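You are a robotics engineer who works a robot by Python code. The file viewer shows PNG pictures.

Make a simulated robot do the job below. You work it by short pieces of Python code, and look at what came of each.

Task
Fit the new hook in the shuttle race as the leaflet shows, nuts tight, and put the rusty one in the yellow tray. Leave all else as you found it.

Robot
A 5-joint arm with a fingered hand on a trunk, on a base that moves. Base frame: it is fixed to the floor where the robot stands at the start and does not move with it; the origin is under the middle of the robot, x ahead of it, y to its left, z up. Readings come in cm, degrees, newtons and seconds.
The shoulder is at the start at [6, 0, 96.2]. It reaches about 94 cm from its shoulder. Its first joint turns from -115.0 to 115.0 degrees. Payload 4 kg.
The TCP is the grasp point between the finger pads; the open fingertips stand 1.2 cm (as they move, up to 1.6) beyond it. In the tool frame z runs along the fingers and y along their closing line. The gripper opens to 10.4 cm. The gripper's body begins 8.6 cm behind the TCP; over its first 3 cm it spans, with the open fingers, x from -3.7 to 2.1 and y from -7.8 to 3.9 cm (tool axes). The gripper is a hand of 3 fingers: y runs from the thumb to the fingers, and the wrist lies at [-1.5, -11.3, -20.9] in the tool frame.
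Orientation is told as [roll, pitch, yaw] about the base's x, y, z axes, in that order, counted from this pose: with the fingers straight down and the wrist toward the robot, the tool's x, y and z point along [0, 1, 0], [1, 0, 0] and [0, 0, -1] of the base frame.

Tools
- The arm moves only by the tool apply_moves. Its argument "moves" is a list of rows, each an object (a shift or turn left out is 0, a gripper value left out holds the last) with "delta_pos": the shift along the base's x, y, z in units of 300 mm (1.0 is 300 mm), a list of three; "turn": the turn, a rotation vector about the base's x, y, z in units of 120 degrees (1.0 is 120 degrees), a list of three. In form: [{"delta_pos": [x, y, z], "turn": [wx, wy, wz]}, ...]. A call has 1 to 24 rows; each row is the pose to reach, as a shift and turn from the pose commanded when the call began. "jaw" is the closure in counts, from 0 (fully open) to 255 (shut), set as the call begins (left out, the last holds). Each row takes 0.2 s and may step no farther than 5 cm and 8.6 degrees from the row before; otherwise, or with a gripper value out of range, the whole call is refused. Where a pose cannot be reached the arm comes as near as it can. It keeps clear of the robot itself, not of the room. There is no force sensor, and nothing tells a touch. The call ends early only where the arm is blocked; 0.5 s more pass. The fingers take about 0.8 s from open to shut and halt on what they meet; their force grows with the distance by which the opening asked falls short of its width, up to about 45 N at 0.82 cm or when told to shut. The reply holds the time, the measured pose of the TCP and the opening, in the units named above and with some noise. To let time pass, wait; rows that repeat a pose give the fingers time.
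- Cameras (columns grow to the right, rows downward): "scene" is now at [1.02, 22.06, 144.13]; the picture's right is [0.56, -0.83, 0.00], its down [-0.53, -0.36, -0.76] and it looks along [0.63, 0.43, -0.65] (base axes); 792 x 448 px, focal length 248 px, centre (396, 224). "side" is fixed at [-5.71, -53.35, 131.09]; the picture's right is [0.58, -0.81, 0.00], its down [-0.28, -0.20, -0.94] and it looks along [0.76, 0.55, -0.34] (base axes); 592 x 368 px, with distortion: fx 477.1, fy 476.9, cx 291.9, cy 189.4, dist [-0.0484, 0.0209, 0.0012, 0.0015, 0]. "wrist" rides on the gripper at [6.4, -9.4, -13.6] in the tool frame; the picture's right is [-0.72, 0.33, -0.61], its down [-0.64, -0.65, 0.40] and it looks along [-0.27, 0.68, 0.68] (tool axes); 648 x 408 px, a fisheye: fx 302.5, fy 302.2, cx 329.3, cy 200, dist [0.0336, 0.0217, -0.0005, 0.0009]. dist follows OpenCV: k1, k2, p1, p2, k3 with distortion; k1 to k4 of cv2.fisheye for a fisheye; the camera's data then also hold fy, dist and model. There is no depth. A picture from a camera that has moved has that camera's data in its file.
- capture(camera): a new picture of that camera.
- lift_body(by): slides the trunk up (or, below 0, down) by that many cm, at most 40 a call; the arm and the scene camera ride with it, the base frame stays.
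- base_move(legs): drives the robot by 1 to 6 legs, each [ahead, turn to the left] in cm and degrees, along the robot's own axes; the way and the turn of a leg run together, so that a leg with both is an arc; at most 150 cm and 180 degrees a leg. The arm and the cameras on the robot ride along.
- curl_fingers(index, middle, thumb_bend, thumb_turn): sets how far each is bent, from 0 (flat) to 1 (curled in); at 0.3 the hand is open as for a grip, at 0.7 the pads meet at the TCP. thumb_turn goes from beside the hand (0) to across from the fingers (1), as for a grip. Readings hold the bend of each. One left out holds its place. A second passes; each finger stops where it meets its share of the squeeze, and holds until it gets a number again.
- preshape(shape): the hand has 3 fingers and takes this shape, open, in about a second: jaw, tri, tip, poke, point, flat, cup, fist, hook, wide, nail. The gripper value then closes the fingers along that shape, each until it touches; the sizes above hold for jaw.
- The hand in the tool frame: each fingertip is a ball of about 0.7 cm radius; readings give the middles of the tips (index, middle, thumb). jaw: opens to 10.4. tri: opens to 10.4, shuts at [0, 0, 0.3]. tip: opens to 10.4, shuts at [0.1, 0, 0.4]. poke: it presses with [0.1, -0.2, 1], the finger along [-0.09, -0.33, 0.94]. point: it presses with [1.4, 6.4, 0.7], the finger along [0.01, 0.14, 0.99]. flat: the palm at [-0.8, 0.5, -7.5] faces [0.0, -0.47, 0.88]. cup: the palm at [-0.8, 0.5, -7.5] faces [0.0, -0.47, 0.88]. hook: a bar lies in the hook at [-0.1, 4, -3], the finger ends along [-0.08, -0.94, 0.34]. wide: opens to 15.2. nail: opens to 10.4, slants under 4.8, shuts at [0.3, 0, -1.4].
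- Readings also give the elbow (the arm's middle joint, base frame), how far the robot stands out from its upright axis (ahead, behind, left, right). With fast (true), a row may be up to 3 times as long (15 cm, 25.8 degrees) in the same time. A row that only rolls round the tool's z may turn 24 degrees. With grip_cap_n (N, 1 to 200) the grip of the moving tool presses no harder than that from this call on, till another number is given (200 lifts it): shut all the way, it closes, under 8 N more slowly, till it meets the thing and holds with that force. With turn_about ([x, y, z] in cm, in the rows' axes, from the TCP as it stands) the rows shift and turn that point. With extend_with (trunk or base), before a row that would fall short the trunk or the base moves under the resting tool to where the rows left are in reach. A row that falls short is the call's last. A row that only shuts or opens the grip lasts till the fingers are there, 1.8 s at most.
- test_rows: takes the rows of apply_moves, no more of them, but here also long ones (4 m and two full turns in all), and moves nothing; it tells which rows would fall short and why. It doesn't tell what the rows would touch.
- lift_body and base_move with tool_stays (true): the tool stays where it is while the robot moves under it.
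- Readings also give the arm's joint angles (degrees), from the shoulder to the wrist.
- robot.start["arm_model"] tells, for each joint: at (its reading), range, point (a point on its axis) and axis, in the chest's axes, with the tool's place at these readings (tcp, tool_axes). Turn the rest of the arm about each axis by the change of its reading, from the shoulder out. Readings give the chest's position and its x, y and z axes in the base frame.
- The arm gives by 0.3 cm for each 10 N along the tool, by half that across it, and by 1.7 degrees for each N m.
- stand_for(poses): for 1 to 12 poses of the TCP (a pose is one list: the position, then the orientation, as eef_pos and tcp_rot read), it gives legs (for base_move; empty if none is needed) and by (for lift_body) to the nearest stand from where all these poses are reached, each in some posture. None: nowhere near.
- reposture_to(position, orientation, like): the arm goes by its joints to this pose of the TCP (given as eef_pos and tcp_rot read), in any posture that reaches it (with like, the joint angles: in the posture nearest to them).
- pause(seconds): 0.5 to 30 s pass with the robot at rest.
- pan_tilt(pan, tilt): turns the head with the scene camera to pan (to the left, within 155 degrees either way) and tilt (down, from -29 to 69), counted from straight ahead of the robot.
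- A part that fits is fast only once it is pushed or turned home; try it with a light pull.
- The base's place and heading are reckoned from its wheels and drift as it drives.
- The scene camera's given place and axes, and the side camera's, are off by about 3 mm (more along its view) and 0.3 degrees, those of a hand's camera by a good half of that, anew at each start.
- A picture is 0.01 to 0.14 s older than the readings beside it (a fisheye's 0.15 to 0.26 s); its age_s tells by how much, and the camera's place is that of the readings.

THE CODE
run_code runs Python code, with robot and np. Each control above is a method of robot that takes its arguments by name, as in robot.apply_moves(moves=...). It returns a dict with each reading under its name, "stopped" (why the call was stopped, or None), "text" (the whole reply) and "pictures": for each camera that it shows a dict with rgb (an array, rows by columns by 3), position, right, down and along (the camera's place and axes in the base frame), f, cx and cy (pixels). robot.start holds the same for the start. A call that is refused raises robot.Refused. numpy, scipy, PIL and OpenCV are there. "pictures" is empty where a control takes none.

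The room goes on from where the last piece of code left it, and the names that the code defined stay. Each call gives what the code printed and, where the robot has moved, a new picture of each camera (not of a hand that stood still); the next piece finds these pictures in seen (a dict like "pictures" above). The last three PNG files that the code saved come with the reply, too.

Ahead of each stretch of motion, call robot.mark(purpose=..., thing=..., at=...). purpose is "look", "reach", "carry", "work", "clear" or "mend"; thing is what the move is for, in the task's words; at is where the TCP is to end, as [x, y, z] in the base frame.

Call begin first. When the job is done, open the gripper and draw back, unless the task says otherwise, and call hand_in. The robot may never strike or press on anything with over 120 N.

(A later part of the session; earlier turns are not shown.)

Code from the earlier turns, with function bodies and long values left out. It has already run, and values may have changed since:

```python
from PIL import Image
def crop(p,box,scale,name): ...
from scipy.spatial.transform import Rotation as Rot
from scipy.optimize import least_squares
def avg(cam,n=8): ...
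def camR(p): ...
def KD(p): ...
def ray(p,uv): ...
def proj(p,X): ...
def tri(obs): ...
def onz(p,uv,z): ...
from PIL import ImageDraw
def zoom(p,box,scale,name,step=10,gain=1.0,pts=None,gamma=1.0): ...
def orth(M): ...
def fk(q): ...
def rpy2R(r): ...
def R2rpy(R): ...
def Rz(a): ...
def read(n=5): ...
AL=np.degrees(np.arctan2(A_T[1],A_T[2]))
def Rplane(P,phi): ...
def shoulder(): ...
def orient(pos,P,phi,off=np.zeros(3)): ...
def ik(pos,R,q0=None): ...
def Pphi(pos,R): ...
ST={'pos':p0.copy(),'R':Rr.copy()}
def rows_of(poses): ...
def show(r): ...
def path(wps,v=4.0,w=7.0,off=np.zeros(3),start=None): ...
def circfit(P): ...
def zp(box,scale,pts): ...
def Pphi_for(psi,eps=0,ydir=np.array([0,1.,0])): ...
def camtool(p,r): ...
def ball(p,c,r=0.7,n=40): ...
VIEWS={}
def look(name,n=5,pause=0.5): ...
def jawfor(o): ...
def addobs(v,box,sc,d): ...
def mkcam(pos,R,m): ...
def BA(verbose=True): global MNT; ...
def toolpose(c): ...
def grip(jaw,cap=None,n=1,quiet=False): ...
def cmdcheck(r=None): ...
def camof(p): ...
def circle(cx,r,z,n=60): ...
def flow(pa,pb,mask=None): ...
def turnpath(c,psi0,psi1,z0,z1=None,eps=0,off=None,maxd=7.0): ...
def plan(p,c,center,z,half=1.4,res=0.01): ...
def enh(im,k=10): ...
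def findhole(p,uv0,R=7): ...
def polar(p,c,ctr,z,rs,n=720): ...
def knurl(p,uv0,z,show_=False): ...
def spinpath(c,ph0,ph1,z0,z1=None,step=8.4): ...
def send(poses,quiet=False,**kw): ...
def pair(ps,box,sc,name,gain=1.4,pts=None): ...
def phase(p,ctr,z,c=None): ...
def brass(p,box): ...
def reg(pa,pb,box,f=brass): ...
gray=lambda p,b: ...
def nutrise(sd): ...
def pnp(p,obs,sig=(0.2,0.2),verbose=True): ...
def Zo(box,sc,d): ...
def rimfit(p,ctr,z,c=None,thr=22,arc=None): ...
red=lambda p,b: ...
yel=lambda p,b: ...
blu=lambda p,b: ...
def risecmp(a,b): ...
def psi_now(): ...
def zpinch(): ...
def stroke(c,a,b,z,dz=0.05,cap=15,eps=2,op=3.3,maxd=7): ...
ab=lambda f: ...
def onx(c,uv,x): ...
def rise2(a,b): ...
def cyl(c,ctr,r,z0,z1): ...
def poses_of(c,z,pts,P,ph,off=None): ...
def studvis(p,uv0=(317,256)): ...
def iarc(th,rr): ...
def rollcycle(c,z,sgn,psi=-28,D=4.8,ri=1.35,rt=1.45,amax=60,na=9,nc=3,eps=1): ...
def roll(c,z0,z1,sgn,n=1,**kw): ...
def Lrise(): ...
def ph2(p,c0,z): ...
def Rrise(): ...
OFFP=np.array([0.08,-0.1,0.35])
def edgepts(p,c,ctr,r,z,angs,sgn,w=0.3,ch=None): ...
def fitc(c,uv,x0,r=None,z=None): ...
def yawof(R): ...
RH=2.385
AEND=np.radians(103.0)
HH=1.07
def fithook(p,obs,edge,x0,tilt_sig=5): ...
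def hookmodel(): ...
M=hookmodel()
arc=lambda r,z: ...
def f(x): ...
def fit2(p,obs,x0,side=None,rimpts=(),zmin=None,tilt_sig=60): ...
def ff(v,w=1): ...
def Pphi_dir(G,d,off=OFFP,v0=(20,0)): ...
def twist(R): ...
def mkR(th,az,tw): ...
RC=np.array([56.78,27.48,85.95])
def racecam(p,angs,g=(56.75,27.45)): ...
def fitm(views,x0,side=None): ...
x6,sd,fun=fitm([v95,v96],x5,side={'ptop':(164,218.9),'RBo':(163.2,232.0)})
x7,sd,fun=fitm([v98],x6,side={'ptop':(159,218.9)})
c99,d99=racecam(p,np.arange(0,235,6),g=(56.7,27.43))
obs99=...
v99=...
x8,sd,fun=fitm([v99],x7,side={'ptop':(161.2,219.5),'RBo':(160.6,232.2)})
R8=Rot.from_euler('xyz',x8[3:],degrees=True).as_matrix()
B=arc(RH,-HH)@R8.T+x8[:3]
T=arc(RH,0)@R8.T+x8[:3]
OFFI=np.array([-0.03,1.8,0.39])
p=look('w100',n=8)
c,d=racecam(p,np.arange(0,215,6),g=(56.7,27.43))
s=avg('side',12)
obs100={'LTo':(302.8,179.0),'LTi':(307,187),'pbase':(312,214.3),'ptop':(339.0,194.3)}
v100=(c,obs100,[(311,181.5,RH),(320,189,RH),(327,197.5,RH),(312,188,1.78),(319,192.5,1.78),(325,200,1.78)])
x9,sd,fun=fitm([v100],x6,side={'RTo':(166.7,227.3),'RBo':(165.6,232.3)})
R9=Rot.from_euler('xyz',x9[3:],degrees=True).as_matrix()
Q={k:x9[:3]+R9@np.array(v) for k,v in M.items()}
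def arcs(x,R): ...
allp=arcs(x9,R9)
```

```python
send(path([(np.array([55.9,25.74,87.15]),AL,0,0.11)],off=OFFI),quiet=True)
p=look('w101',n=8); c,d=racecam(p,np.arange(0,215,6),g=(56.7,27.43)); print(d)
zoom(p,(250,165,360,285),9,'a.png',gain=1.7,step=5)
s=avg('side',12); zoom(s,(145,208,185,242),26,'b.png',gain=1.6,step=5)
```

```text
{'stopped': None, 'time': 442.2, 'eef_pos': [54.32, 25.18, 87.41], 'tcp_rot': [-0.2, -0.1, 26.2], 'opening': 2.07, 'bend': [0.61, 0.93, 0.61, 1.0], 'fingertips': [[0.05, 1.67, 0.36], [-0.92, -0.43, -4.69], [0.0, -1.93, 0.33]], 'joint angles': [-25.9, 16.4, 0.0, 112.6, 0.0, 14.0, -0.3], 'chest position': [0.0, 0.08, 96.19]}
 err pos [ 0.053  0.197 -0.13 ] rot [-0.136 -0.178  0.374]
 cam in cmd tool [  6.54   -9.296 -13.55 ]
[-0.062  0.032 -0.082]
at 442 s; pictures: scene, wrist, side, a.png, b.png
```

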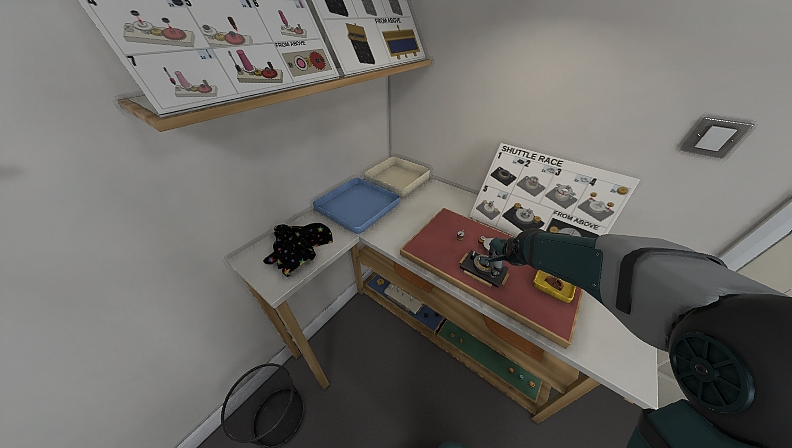

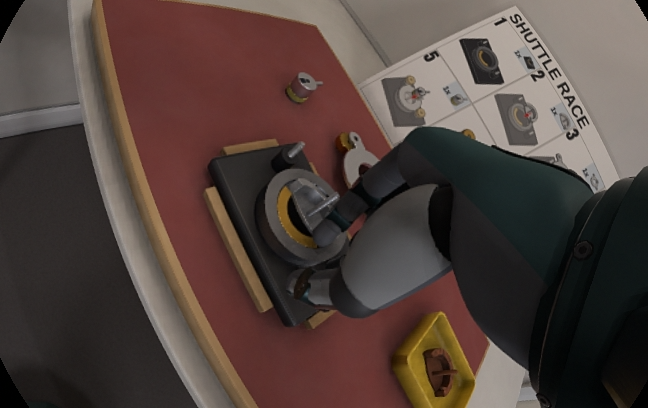

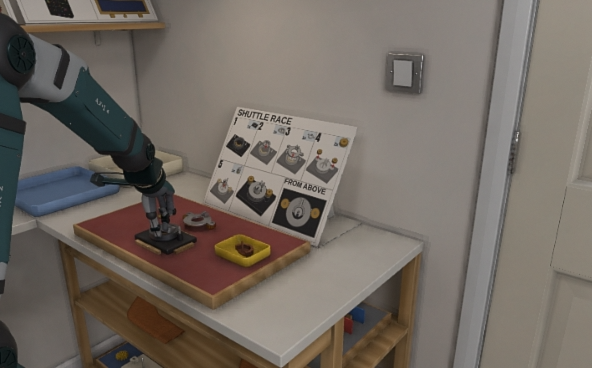

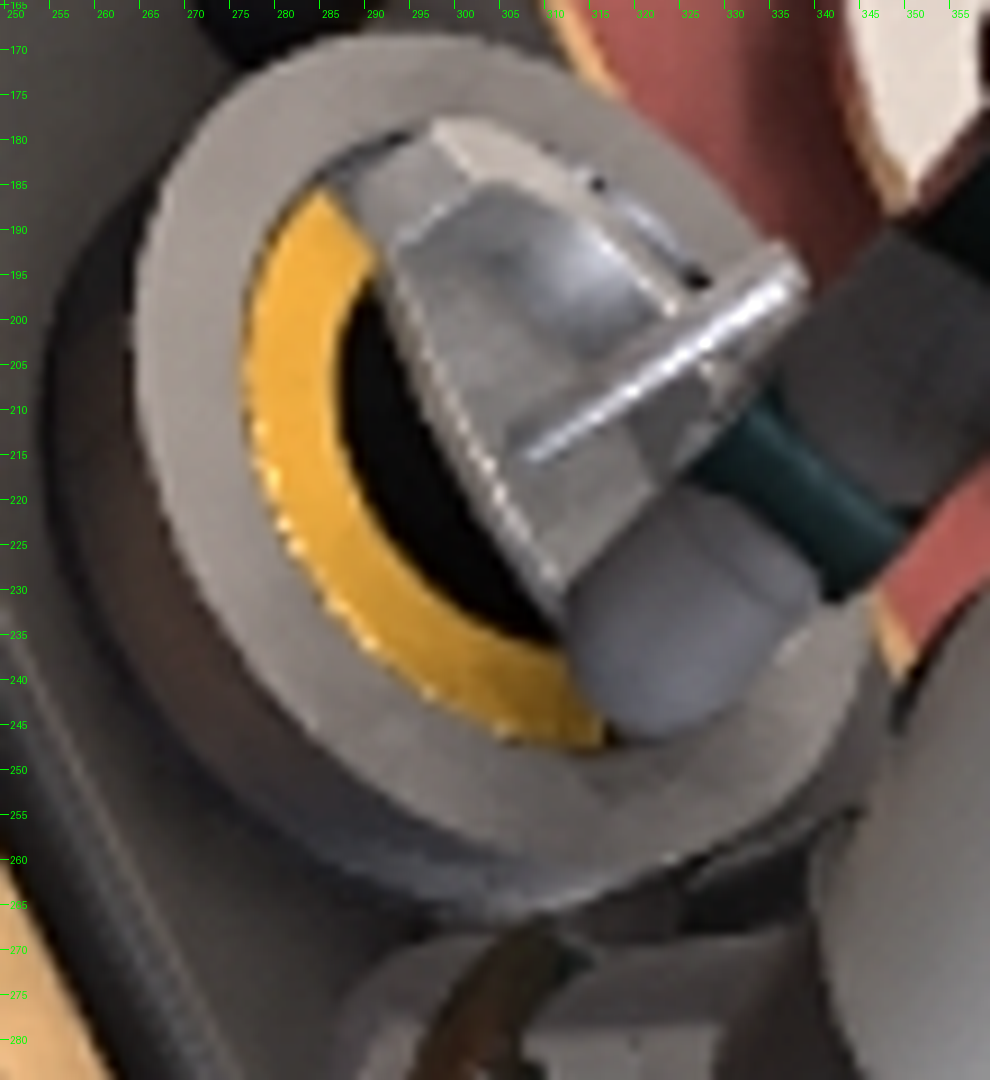

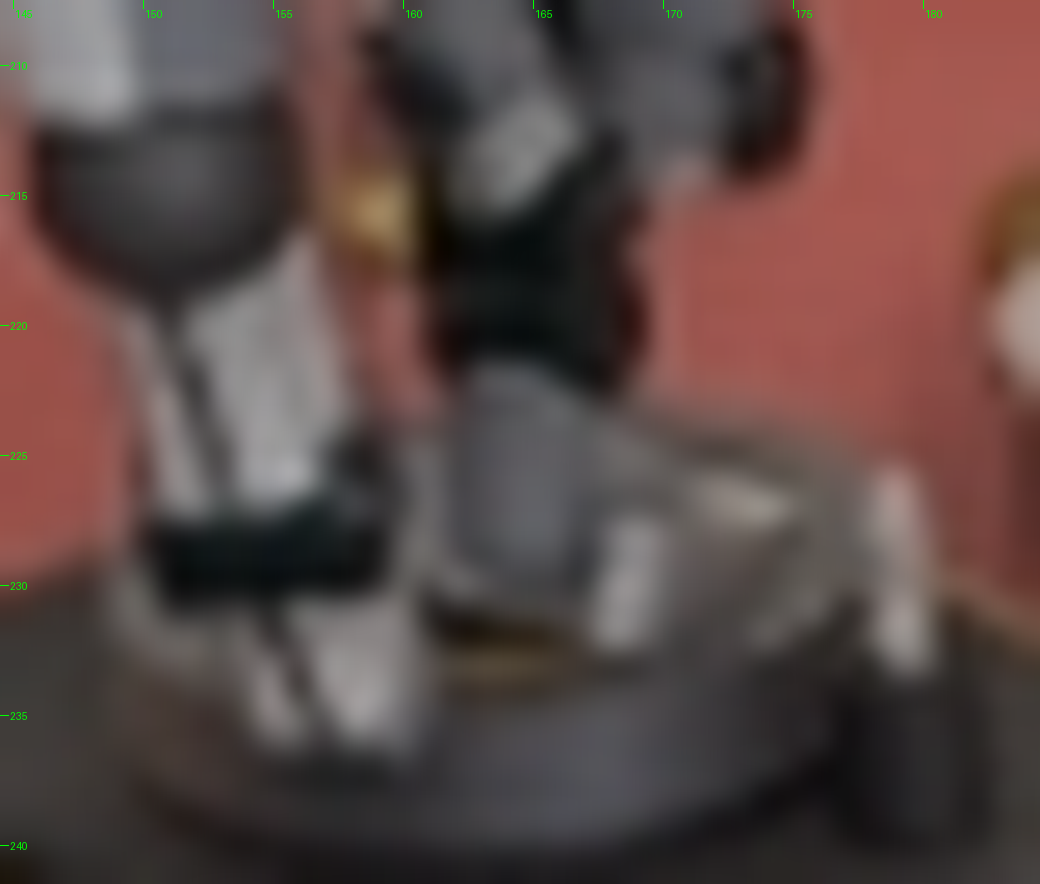

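```python
robot.mark(purpose='mend',thing='new hook',at=[57.9,27.6,89.9])
send(path([(np.array([55.55,25.85,87.5]),AL,0,0.25),(np.array([55.6,25.9,88.9]),AL,0,0.7)],off=OFFI),quiet=True)
send(path([(np.array([56.0,26.2,90.3]),28,0,1.3),(np.array([58.0,27.55,89.7]),19,0,1.2)],off=OFFP),quiet=True,jaw=jawfor(1.6))
p=look('w102',n=10); c102,d=racecam(p,np.arange(20,290,6),g=(56.8,27.5)); print(d)
zoom(p,(225,200,335,325),9,'a.png',gain=1.6,step=5)
s=avg('side',12); zoom(s,(145,208,185,242),26,'b.png',gain=1.6,step=5)
```

```text
{'stopped': None, 'time': 446.2, 'eef_pos': [58.56, 27.69, 89.9], 'tcp_rot': [-0.1, 17.8, 26.5], 'opening': 1.69, 'bend': [0.63, 0.93, 0.64, 1.0], 'fingertips': [[-0.05, 1.5, 0.36], [-0.82, -0.34, -4.8], [0.0, -1.62, 0.34]], 'joint angles': [-26.4, 30.8, 0.0, 81.6, 0.0, 48.3, -0.2], 'chest position': [0.03, 0.08, 96.18]}
 err pos [ 0.342  0.121 -0.102] rot [ 0.004 -0.221  0.118]
 cam in cmd tool [  6.392  -9.241 -13.577]
[-0.015 -0.079 -0.078]
at 446 s; pictures: scene, wrist, side, a.png, b.png
```

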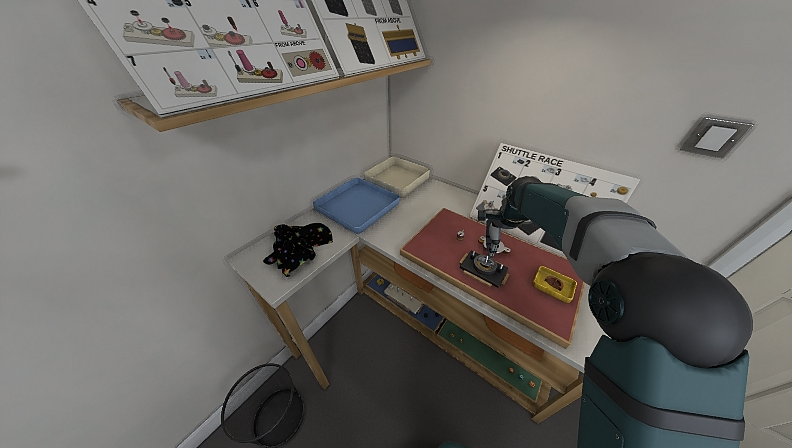

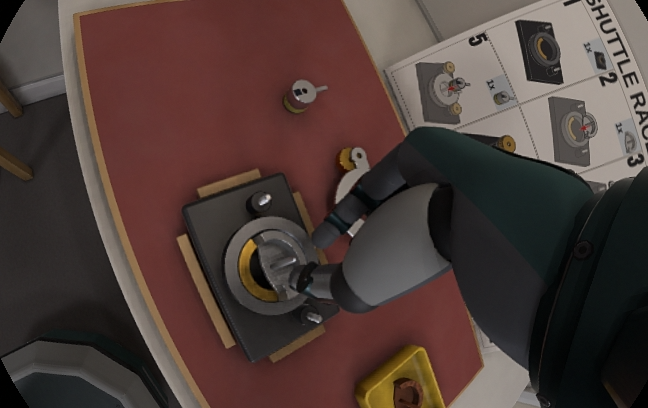

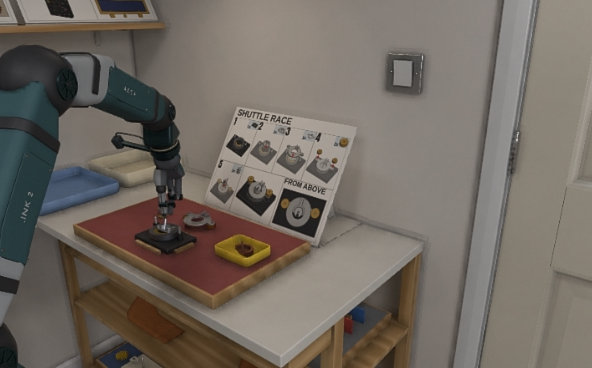

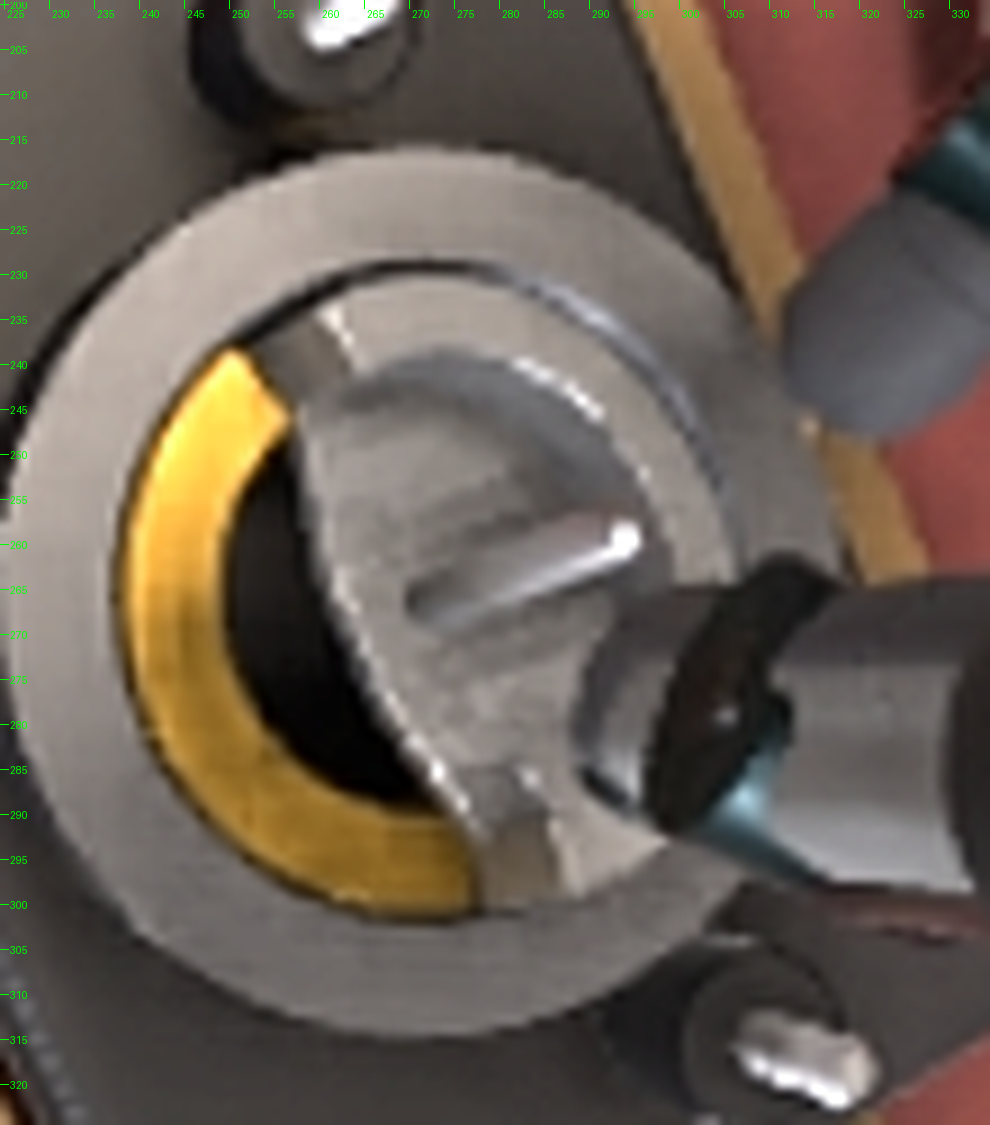

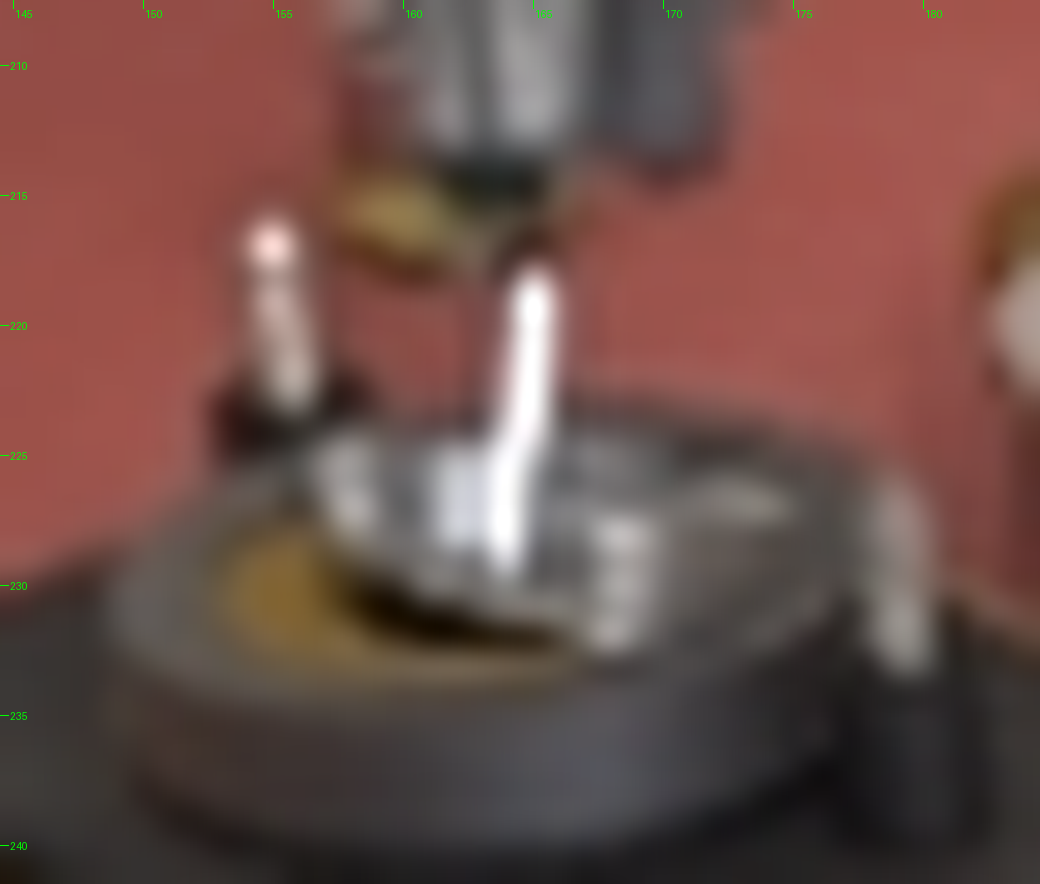

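```python
obs102={'LTo':(259.6,233.6),'LTi':(264,241.3),'RTo':(287,299.6),'RBo':(278.2,300.6),'pbase':(272.5,266.5),'ptop':(292.3,258.8)}
v102=(c102,obs102,[(266,231.2,RH),(273,230.3,RH),(281,231.8,RH),(290,237,RH),(297,244,RH),(303,254,RH),(306,263,RH),(270,238.7,1.78),(277,238.3,1.78),(285,241.5,1.78),(292,247.5,1.78),(297.5,256,1.78),(299.5,263,1.78),(293,297,RH),(297.5,294,RH)])
c101=VIEWS['w101']['cam']
v101=(c101,{'LTo':(297,177.8),'LTi':(302,185.6),'pbase':(308,214),'ptop':(336.8,193.6)},[(305,178.7,RH),(313,184.5,RH),(322,192.5,RH),(308,186.3,1.78),(315,191,1.78),(323,199,1.78)])
for vs in ([v102],[v102,v101]):
    xa,sd,fun=fitm(vs,x9,side={'ptop':(165.1,218.3),'RTo':(168.2,227.5),'RBo':(167.3,232.2)}); print(xa,sd,fun)
    Rq=Rot.from_euler('xyz',xa[3:],degrees=True).as_matrix(); print(twist(Rq)); allp=arcs(xa,Rq)
zoom(p,(225,200,335,325),9,'a.png',gain=1.6,step=5,pts=proj(c102,allp))
im=plan(p,c102,RC[:2],85.95,half=3.0,res=0.006); im=Image.fromarray(np.clip(im*1.5,0,255).astype(np.uint8)); dr=ImageDraw.Draw(im)
for r_ in (2.45,): 
    for a in np.radians(np.arange(0,360,5)):
        u,v=500-r_*np.sin(a)/0.006,500-r_*np.cos(a)/0.006; dr.ellipse([u-1,v-1,u+1,v+1],fill=(0,255,255))
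im.save('b.png')
```

```text
[56.961 27.479 86.545 -7.901 19.259 -8.694] [0.028 0.016 0.07  1.495 0.936 1.07 ] [-1.121  0.342  0.038  0.529 -0.08  -0.221 -0.821  2.115 -0.66   0.584  3.634 -1.719 -0.722 -0.567 -0.484 -0.868 -0.929 -0.732 -0.226  0.238  0.509
  0.138  0.018  0.319  0.023 -0.269 -0.043  0.157  0.764 -0.594  0.343  0.143  0.529]
(np.float64(20.759712367382352), np.float64(14.125431930054907), np.float64(-7.351810811063743))
[[-103.    -111.973    2.489   86.023    2.287   87.024]
 [ -77.25   -88.6      2.463   85.673    2.408   86.674]
 [ -51.5    -64.956    2.369   85.297    2.469   86.298]
 [ -25.75   -39.763    2.223   84.971    2.466   85.971]
 [   0.     -12.022    2.084   84.758    2.431   85.759]
 [  25.75    17.875    2.024   84.702    2.403   85.702]
 [  51.5     47.743    2.073   84.813    2.399   85.813]
 [  77.25    75.531    2.194   85.069    2.399   86.07 ]
 [ 103.     101.044    2.317   85.42     2.368   86.421]]
[56.952 27.471 86.631 -6.099 20.629 -8.041] [0.018 0.011 0.025 0.663 0.599 0.759] [ 0.024  0.242  1.108  0.596  0.564  0.458 -1.085  2.264 -0.64   0.533  5.996 -0.37  -0.709 -0.827 -0.88  -1.162 -0.957 -0.419  0.266  0.323  0.315
 -0.137 -0.117  0.416  0.211 -0.677 -0.276 -2.333  0.69  -1.822 -0.051 -0.44  -0.394 -0.461 -0.079  0.953 -0.974  0.71  -0.387 -0.979 -0.098  0.695
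  0.047 -0.442  0.122 -0.121  0.245]
(np.float64(21.47395056316923), np.float64(8.831619156729827), np.float64(-6.929840485090284))
[[-103.    -112.446    2.487   86.055    2.308   87.051]
 [ -77.25   -89.178    2.441   85.681    2.417   86.677]
 [ -51.5    -65.32     2.323   85.298    2.459   86.293]
 [ -25.75   -39.491    2.163   84.981    2.441   85.977]
 [   0.     -10.82     2.031   84.795    2.403   85.791]
 [  25.75    19.751    1.999   84.775    2.384   85.771]
 [  51.5     49.545    2.082   84.927    2.392   85.922]
 [  77.25    76.751    2.224   85.218    2.399   86.214]
 [ 103.     101.674    2.35    85.593    2.363   86.589]]
at 446 s; pictures: a.png, b.png
```

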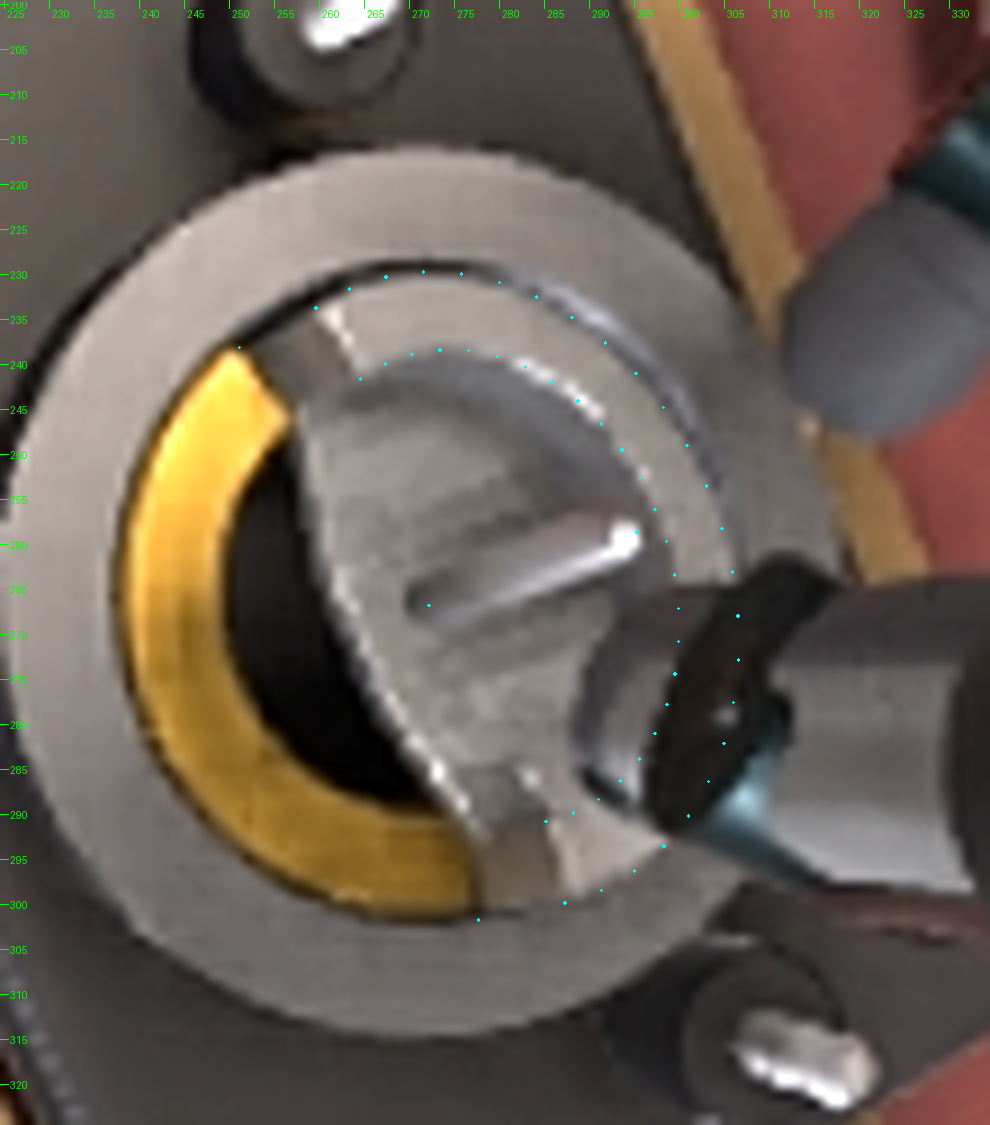

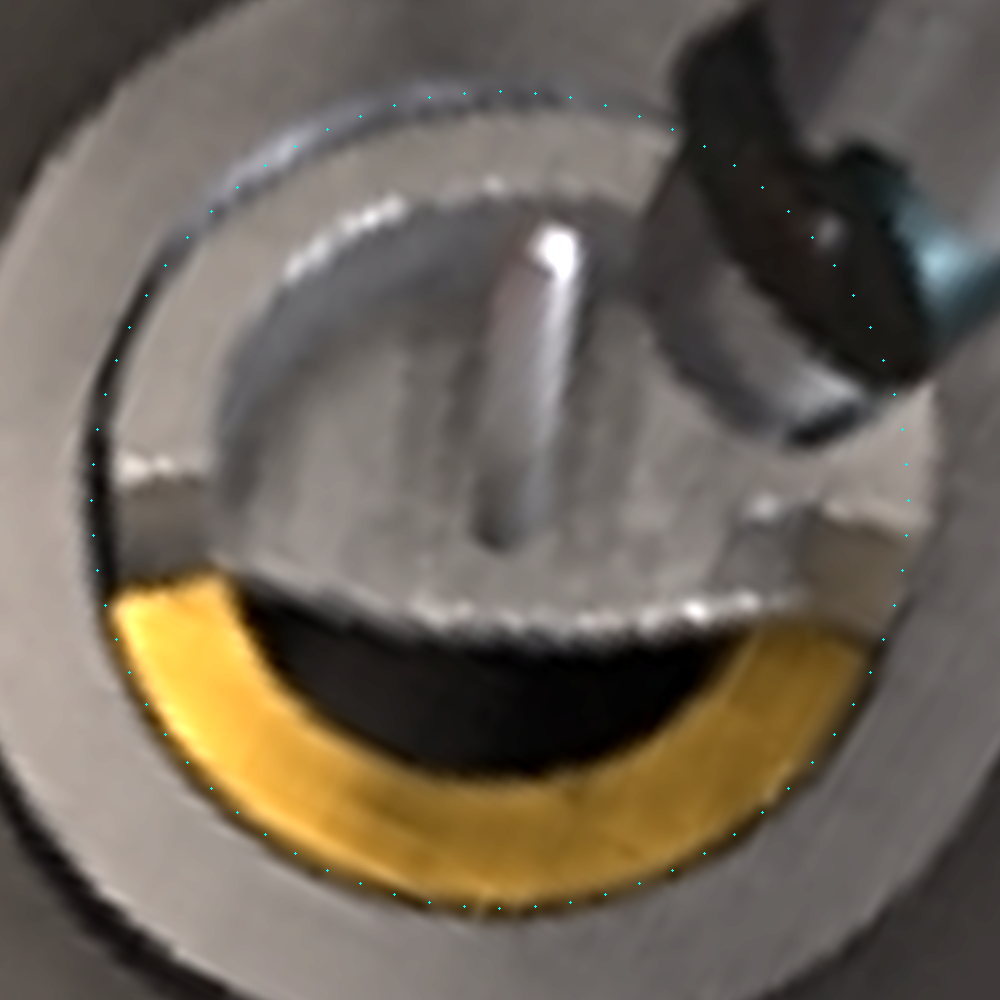

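```python
xb=np.array([56.956,27.475,86.59,-7.0,20.0,-8.3]); Rb_=Rot.from_euler('xyz',xb[3:],degrees=True).as_matrix(); axb=Rb_[:,2]; print(twist(Rb_))
OFFQ=np.array([0.05,-0.08,0.35])
Gb=xb[:3]+0.95*axb
for ph_ in (0,2,4):
    s_=least_squares(lambda v:[orient(Gb,v[0],ph_,OFFQ)[0][:,1]@axb],[17]); P_=s_.x[0]; Ra=orient(Gb,P_,ph_,OFFQ)[0]
    print(ph_,P_,Ra.T@axb,[np.round(twist(orient(Gb,P_+13.5,ph_+dp,OFFQ)[0]@Ra.T@Rb_),1) for dp in (0,-3,-5)])
Pg,phg=16.7,1.0
Gc=Gb-VIEWS['w102']['d']*[1,1,0.5]
send(path([(Gc+1.1*axb,Pg,phg,0.7),(Gc,Pg,phg,0.4)],off=OFFQ),quiet=True)
p=look('w103',n=10); c103,d=racecam(p,np.arange(60,280,6),g=(56.8,27.5)); print(d)
allp=np.r_[np.array(list(M.values())),arc(RH,0),arc(1.78,0)]@Rb_.T+xb[:3]
tips=np.array(p['r']['fingertips']); W=(ST['R']@tips.T).T+ST['pos']
zoom(p,(260,205,350,305),11,'a.png',gain=1.6,step=5,pts=np.r_[proj(c103,allp),proj(camof(p),W)])
for h in (0.6,0.95,1.3,1.7): print(h,ST['R'].T@(xb[:3]+Rb_@[0,0,h]-ST['pos']-d))
```

```text
(np.float64(21.142174463015703), np.float64(11.448038505934468), np.float64(-7.064221473104926))
0 16.542972692493176 [-0.095 -0.    -0.995] [array([  8.8, -11.5,  -6.4]), array([ 8. , -0.2, -3.7]), array([ 7.6,  8.4, -1.9])]
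2 16.396844725805664 [-0.073 -0.    -0.997] [array([  8.8, -11.4,  -6.4]), array([ 8. , -0.1, -3.7]), array([ 7.6,  8.5, -1.9])]
4 16.28695559617725 [-0.052 -0.    -0.999] [array([  8.8, -11.2,  -6.4]), array([ 8. ,  0.1, -3.7]), array([ 7.6,  8.7, -1.9])]
{'stopped': None, 'time': 447.9, 'eef_pos': [57.54, 27.81, 87.75], 'tcp_rot': [0.4, 20.4, 25.9], 'opening': 1.69, 'bend': [0.63, 0.93, 0.64, 1.0], 'fingertips': [[-0.05, 1.5, 0.36], [-0.82, -0.34, -4.8], [0.0, -1.62, 0.34]], 'joint angles': [-26.8, 32.6, 0.0, 82.1, 0.0, 48.8, 1.1], 'chest position': [0.02, 0.07, 96.18]}
 err pos [ 0.034  0.149 -0.065] rot [ 0.036  0.127 -0.023]
 cam in cmd tool [  6.534  -9.176 -13.731]
[-0.11  -0.029 -0.064]
0.6 [-0.006 -0.03   0.652]
0.95 [-0.036 -0.029  0.304]
1.3 [-0.066 -0.028 -0.045]
1.7 [-0.099 -0.026 -0.444]
at 448 s; pictures: scene, wrist, side, a.png
```

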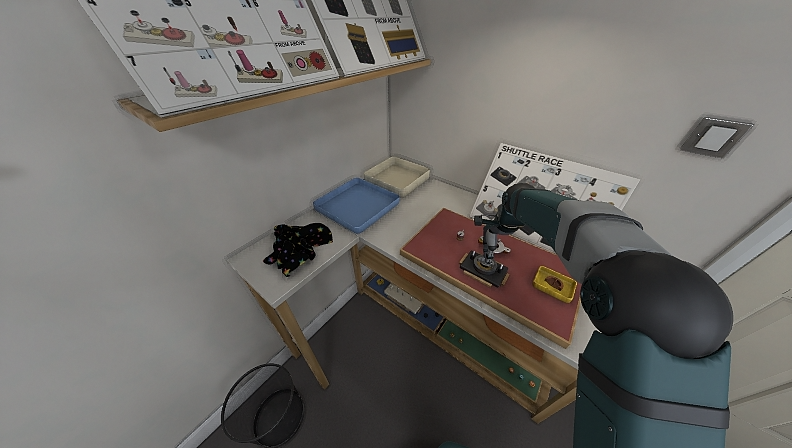

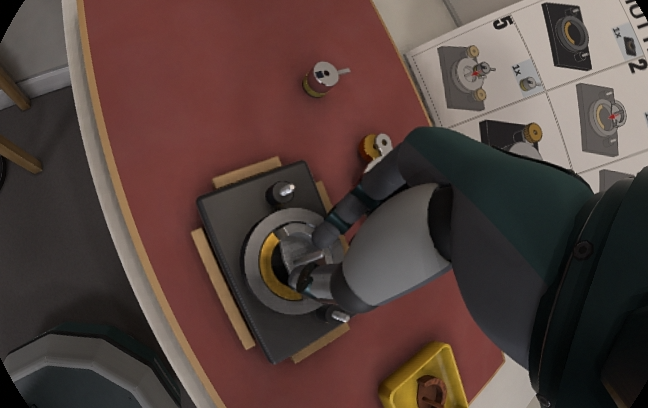

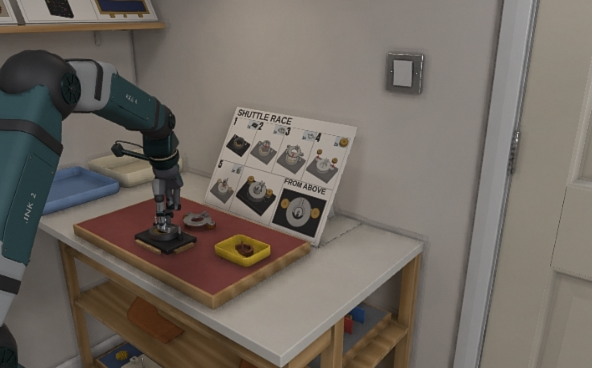

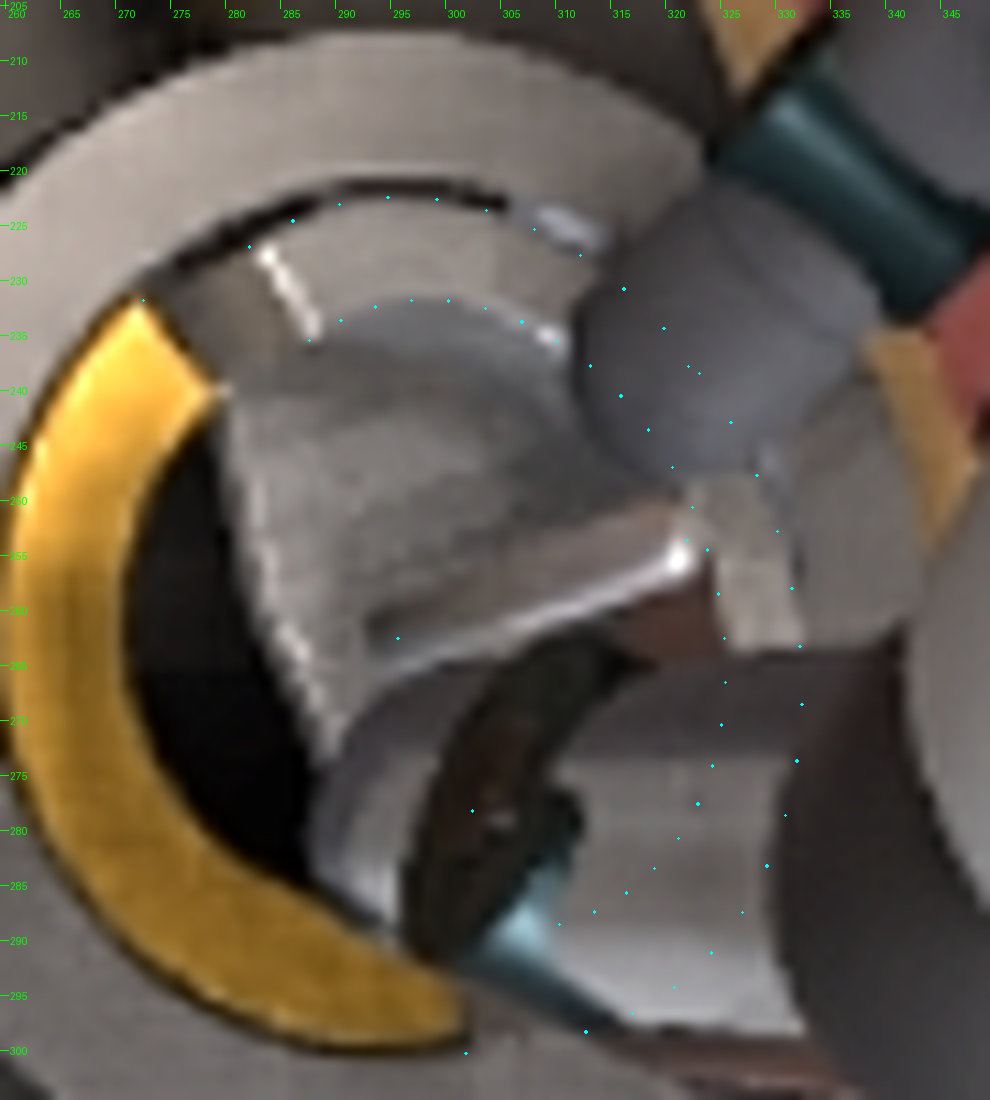

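```python
Gd=Gc+ST['R']@np.array([-0.085,0.05,0.03])
send(path([(Gd,Pg,phg)],off=OFFQ),quiet=True)
r=grip(255,6,quiet=True); print(r['opening'],r['fingertips'],np.array(r['eef_pos'])-ST['pos'])
p=look('w104',n=10,pause=0); c104,d=racecam(p,np.arange(60,280,6),g=(56.8,27.5)); print(d)
zoom(p,(255,205,350,315),10,'a.png',gain=1.6,step=5,pts=np.r_[proj(c104,allp)])
s=avg('side',12); zoom(s,(145,208,185,242),26,'b.png',gain=1.6,step=5)
```

```text
0.0 [[0.05, 0.75, 0.39], [-0.79, -0.36, -5.18], [0.01, -0.72, 0.24]] [0.114 0.19  0.031]
{'stopped': None, 'time': 449.8, 'eef_pos': [57.69, 27.79, 87.8], 'tcp_rot': [0.3, 20.4, 26.0], 'opening': 0.0, 'bend': [0.68, 0.96, 0.7, 1.0], 'fingertips': [[0.05, 0.75, 0.39], [-0.79, -0.36, -5.18], [0.01, -0.72, 0.24]], 'joint angles': [-26.7, 32.6, 0.0, 82.0, 0.0, 48.8, 1.0], 'chest position': [0.02, 0.07, 96.18]}
 err pos [0.114 0.19  0.031] rot [-0.048  0.086  0.195]
 cam in cmd tool [  6.482  -9.305 -13.669]
[-0.127 -0.037  0.046]
at 450 s; pictures: scene, wrist, side, a.png, b.png
```

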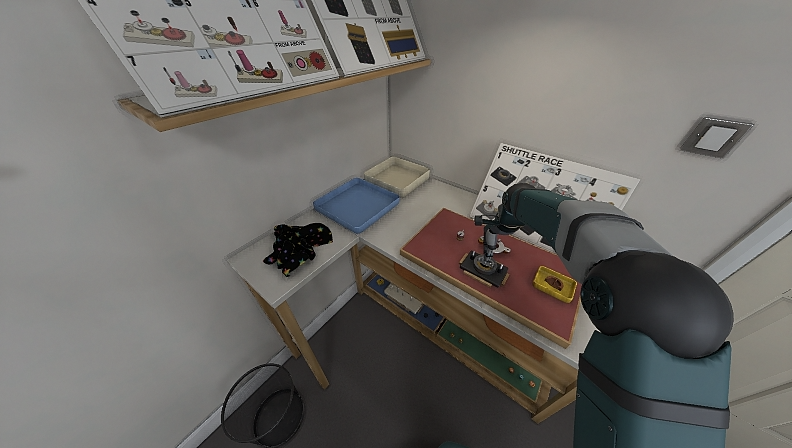

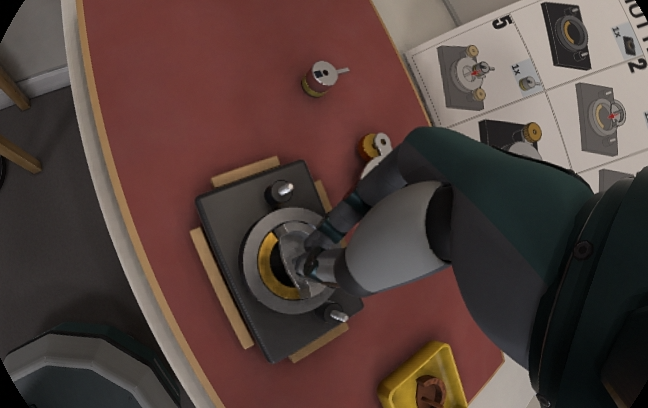

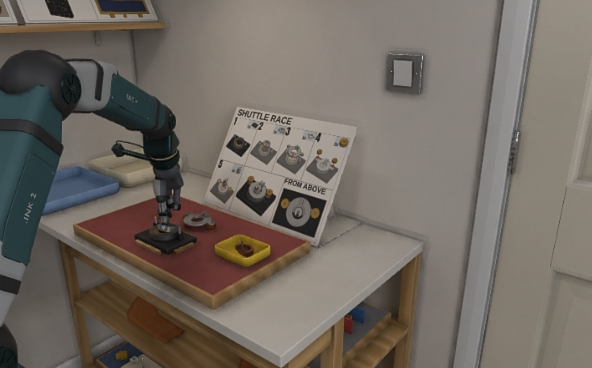

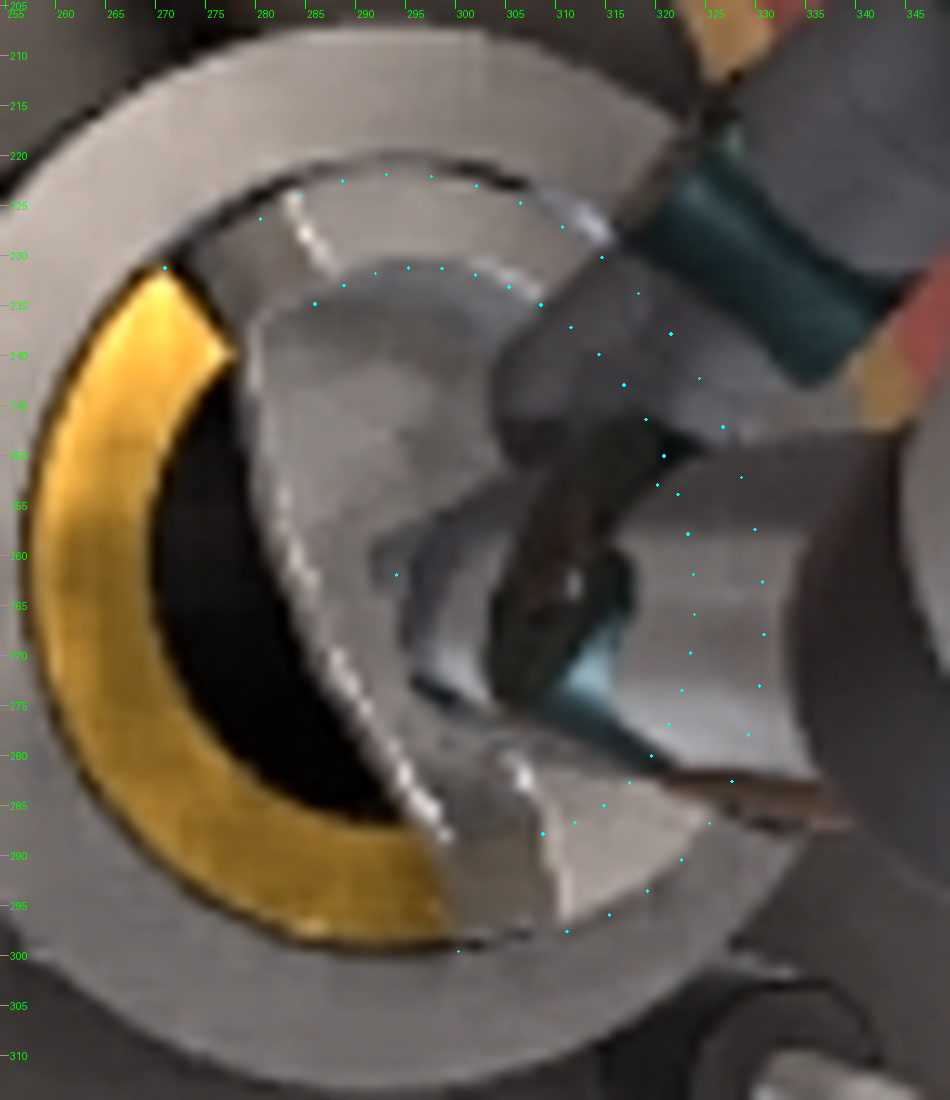

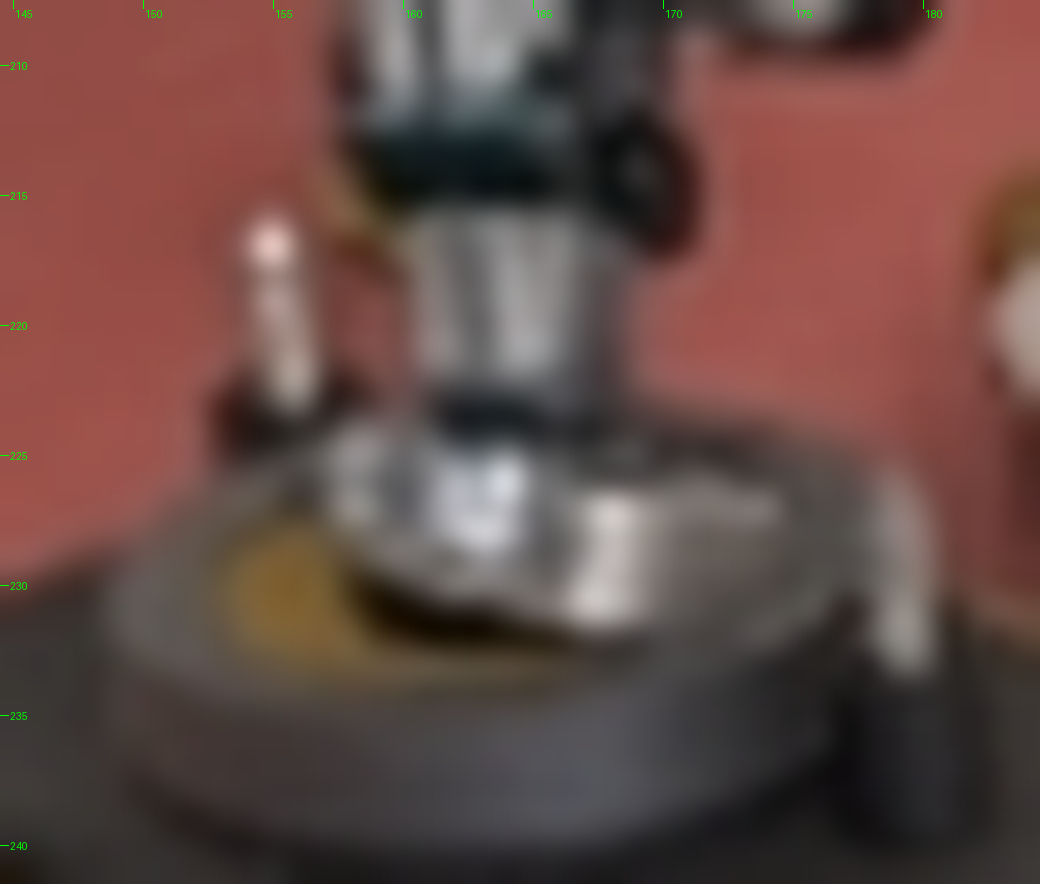

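```python
obs104={'LTo':(282.8,223.3),'LTi':(287.8,232),'RTo':(310.8,296.6),'RBo':(299.6,298),'pbase':(294.3,260.8)}
v104=(c104,obs104,[(289,221.7,RH),(295,221.3,RH),(302,222.5,RH),(309,226,RH),(313,229.5,RH),(293,230.6,1.78),(299,230.6,1.78),(306,233,1.78),(317,294,RH),(324,287.5,RH)])
xc,sd,fun=fitm([v104],xb,side={'RTo':(167.3,226.5),'RBo':(166.5,231.4)}); print(xc,sd,fun)
Rc_=Rot.from_euler('xyz',xc[3:],degrees=True).as_matrix(); print(twist(Rc_)); allp=arcs(xc,Rc_)
d=VIEWS['w104']['d']
OFFH=ST['R'].T@(xc[:3]+Rc_@[0,0,-HH]-ST['pos']-d); RHt=ST['R'].T@Rc_
print('bottom ctr',xc[:3]+Rc_@[0,0,-HH],OFFH,'pin in tool',RHt[:,2],[ST['R'].T@(xc[:3]+Rc_@[0,0,h]-ST['pos']-d) for h in (0.8,1.7)])
for dP in (11,13):
    for dp in (-3,-5,-7,-9): print(dP,dp,np.round(twist(orient(np.array([56.9,27.5,86]),Pg+dP,phg+dp,OFFH)[0]@RHt),1))
zoom(p,(255,205,350,315),10,'a.png',gain=1.6,step=5,pts=np.r_[proj(c104,allp)])
```

```text
[ 57.05   27.554  86.584 -11.552  23.478 -14.125] [0.036 0.016 0.081 1.815 1.53  1.272] [ 0.015  0.417  0.008  0.369  0.171 -1.424 -0.549  2.2    0.039  0.275 -0.589 -0.502  0.073  0.28  -0.308 -0.5   -0.51  -0.228  0.063 -0.62   0.107
  0.423 -0.133  0.093]
(np.float64(26.020708476776882), np.float64(13.034859767671223), np.float64(-11.716970938403033))
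[[-103.    -115.672    2.402   86.263    2.14    87.225]
 [ -77.25   -92.277    2.407   85.84     2.328   86.802]
 [ -51.5    -69.078    2.327   85.374    2.437   86.335]
 [ -25.75   -44.288    2.173   84.957    2.458   85.919]
 [   0.     -16.307    2.015   84.672    2.435   85.634]
 [  25.75    14.583    1.954   84.576    2.423   85.538]
 [  51.5     45.212    2.037   84.688    2.447   85.65 ]
 [  77.25    72.677    2.206   84.986    2.476   85.947]
 [ 103.      97.036    2.359   85.409    2.453   86.371]]
bottom ctr [56.592 27.448 85.622] [ 0.257 -0.009  2.343] pin in tool [-0.092  0.089 -0.992] [array([0.085, 0.158, 0.488]), array([ 0.003,  0.239, -0.404])]
11 -3 [15.1 11.6 -8.5]
11 -5 [14.9 17.  -6.6]
11 -7 [14.8 22.4 -4.8]
11 -9 [14.7 27.9 -3. ]
13 -3 [13.2  9.4 -8.4]
13 -5 [12.9 15.4 -6.6]
13 -7 [12.8 21.7 -4.8]
13 -9 [12.7 28.  -3. ]
at 450 s; pictures: a.png
```

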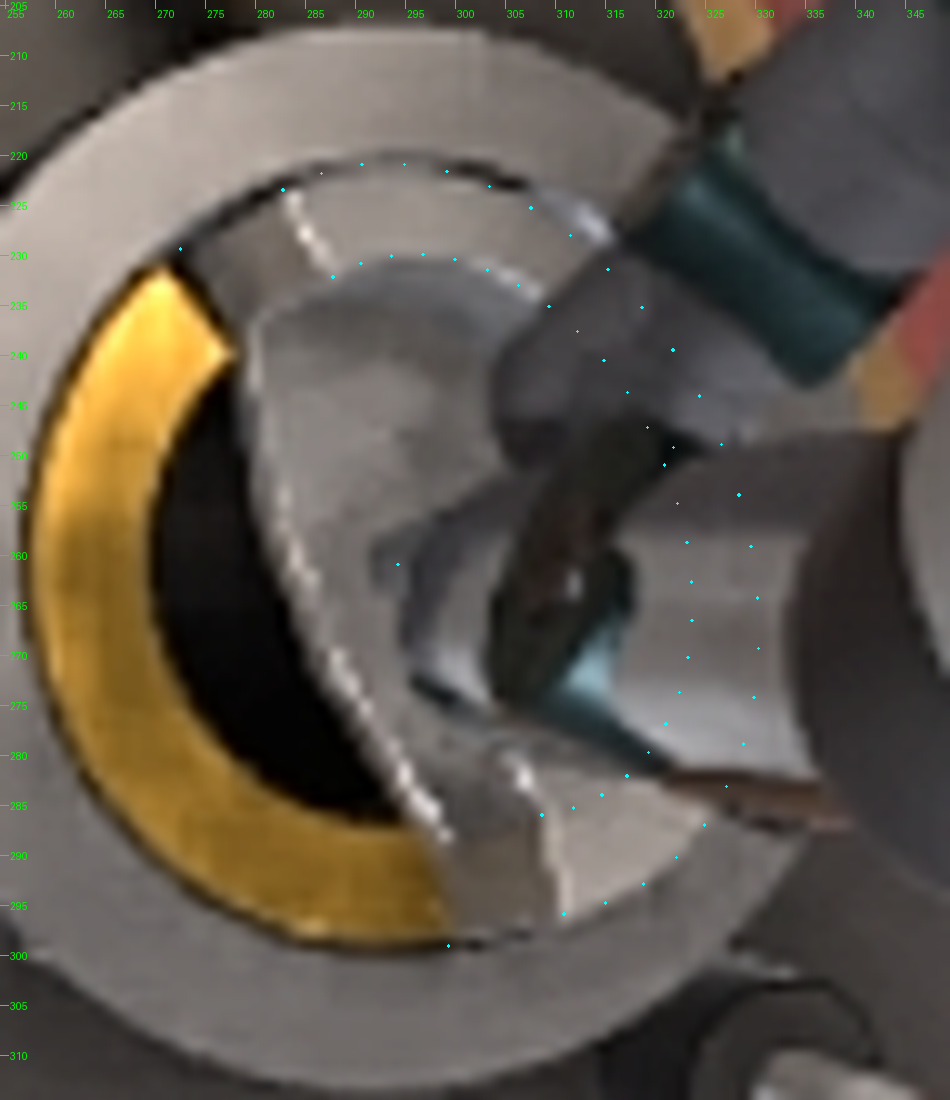

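```python
Pn,phn=Pg+16.5,phg-7
send(path([(np.array([56.75,27.49,85.85]),Pg+8,phg-3.5,0.15),(np.array([56.79,27.48,85.98]),Pn,phn,0.15)],off=OFFH,w=3),quiet=True)
p=look('w105',n=10); c105,d=racecam(p,np.arange(60,290,6),g=(56.75,27.45)); print(d)
Rn=ST['R']@RHt; xn=np.r_[ST['pos']+ST['R']@OFFH+d+Rn@[0,0,HH],Rot.from_matrix(Rn).as_euler('xyz',degrees=True)]; print(xn,twist(Rn))
allp=np.r_[np.array(list(M.values())),arc(RH,0),arc(1.78,0)]@Rn.T+xn[:3]
zoom(p,(250,205,345,315),10,'a.png',gain=1.7,step=5,pts=np.r_[proj(c105,allp)])
s=avg('side',12); zoom(s,(145,208,185,242),26,'b.png',gain=1.6,step=5)
```

```text
{'stopped': None, 'time': 452.2, 'eef_pos': [57.11, 27.54, 88.38], 'tcp_rot': [-3.3, 4.0, 32.0], 'opening': 0.0, 'bend': [0.68, 1.0, 0.7, 1.0], 'fingertips': [[0.05, 0.75, 0.39], [-0.76, -0.13, -5.87], [0.01, -0.72, 0.24]], 'joint angles': [-27.3, 22.5, 0.0, 100.3, 0.0, 24.1, -5.9], 'chest position': [0.03, 0.08, 96.18]}
 err pos [0.111 0.073 0.053] rot [-0.043  0.048 -0.029]
 cam in cmd tool [  6.403  -9.075 -13.631]
[-0.026 -0.001 -0.004]
[56.927 27.537 87.032 -3.857  8.453 -5.002] (np.float64(9.285824876814573), np.float64(19.635331116691237), np.float64(-4.716968415064518))
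at 452 s; pictures: scene, wrist, side, a.png, b.png
```

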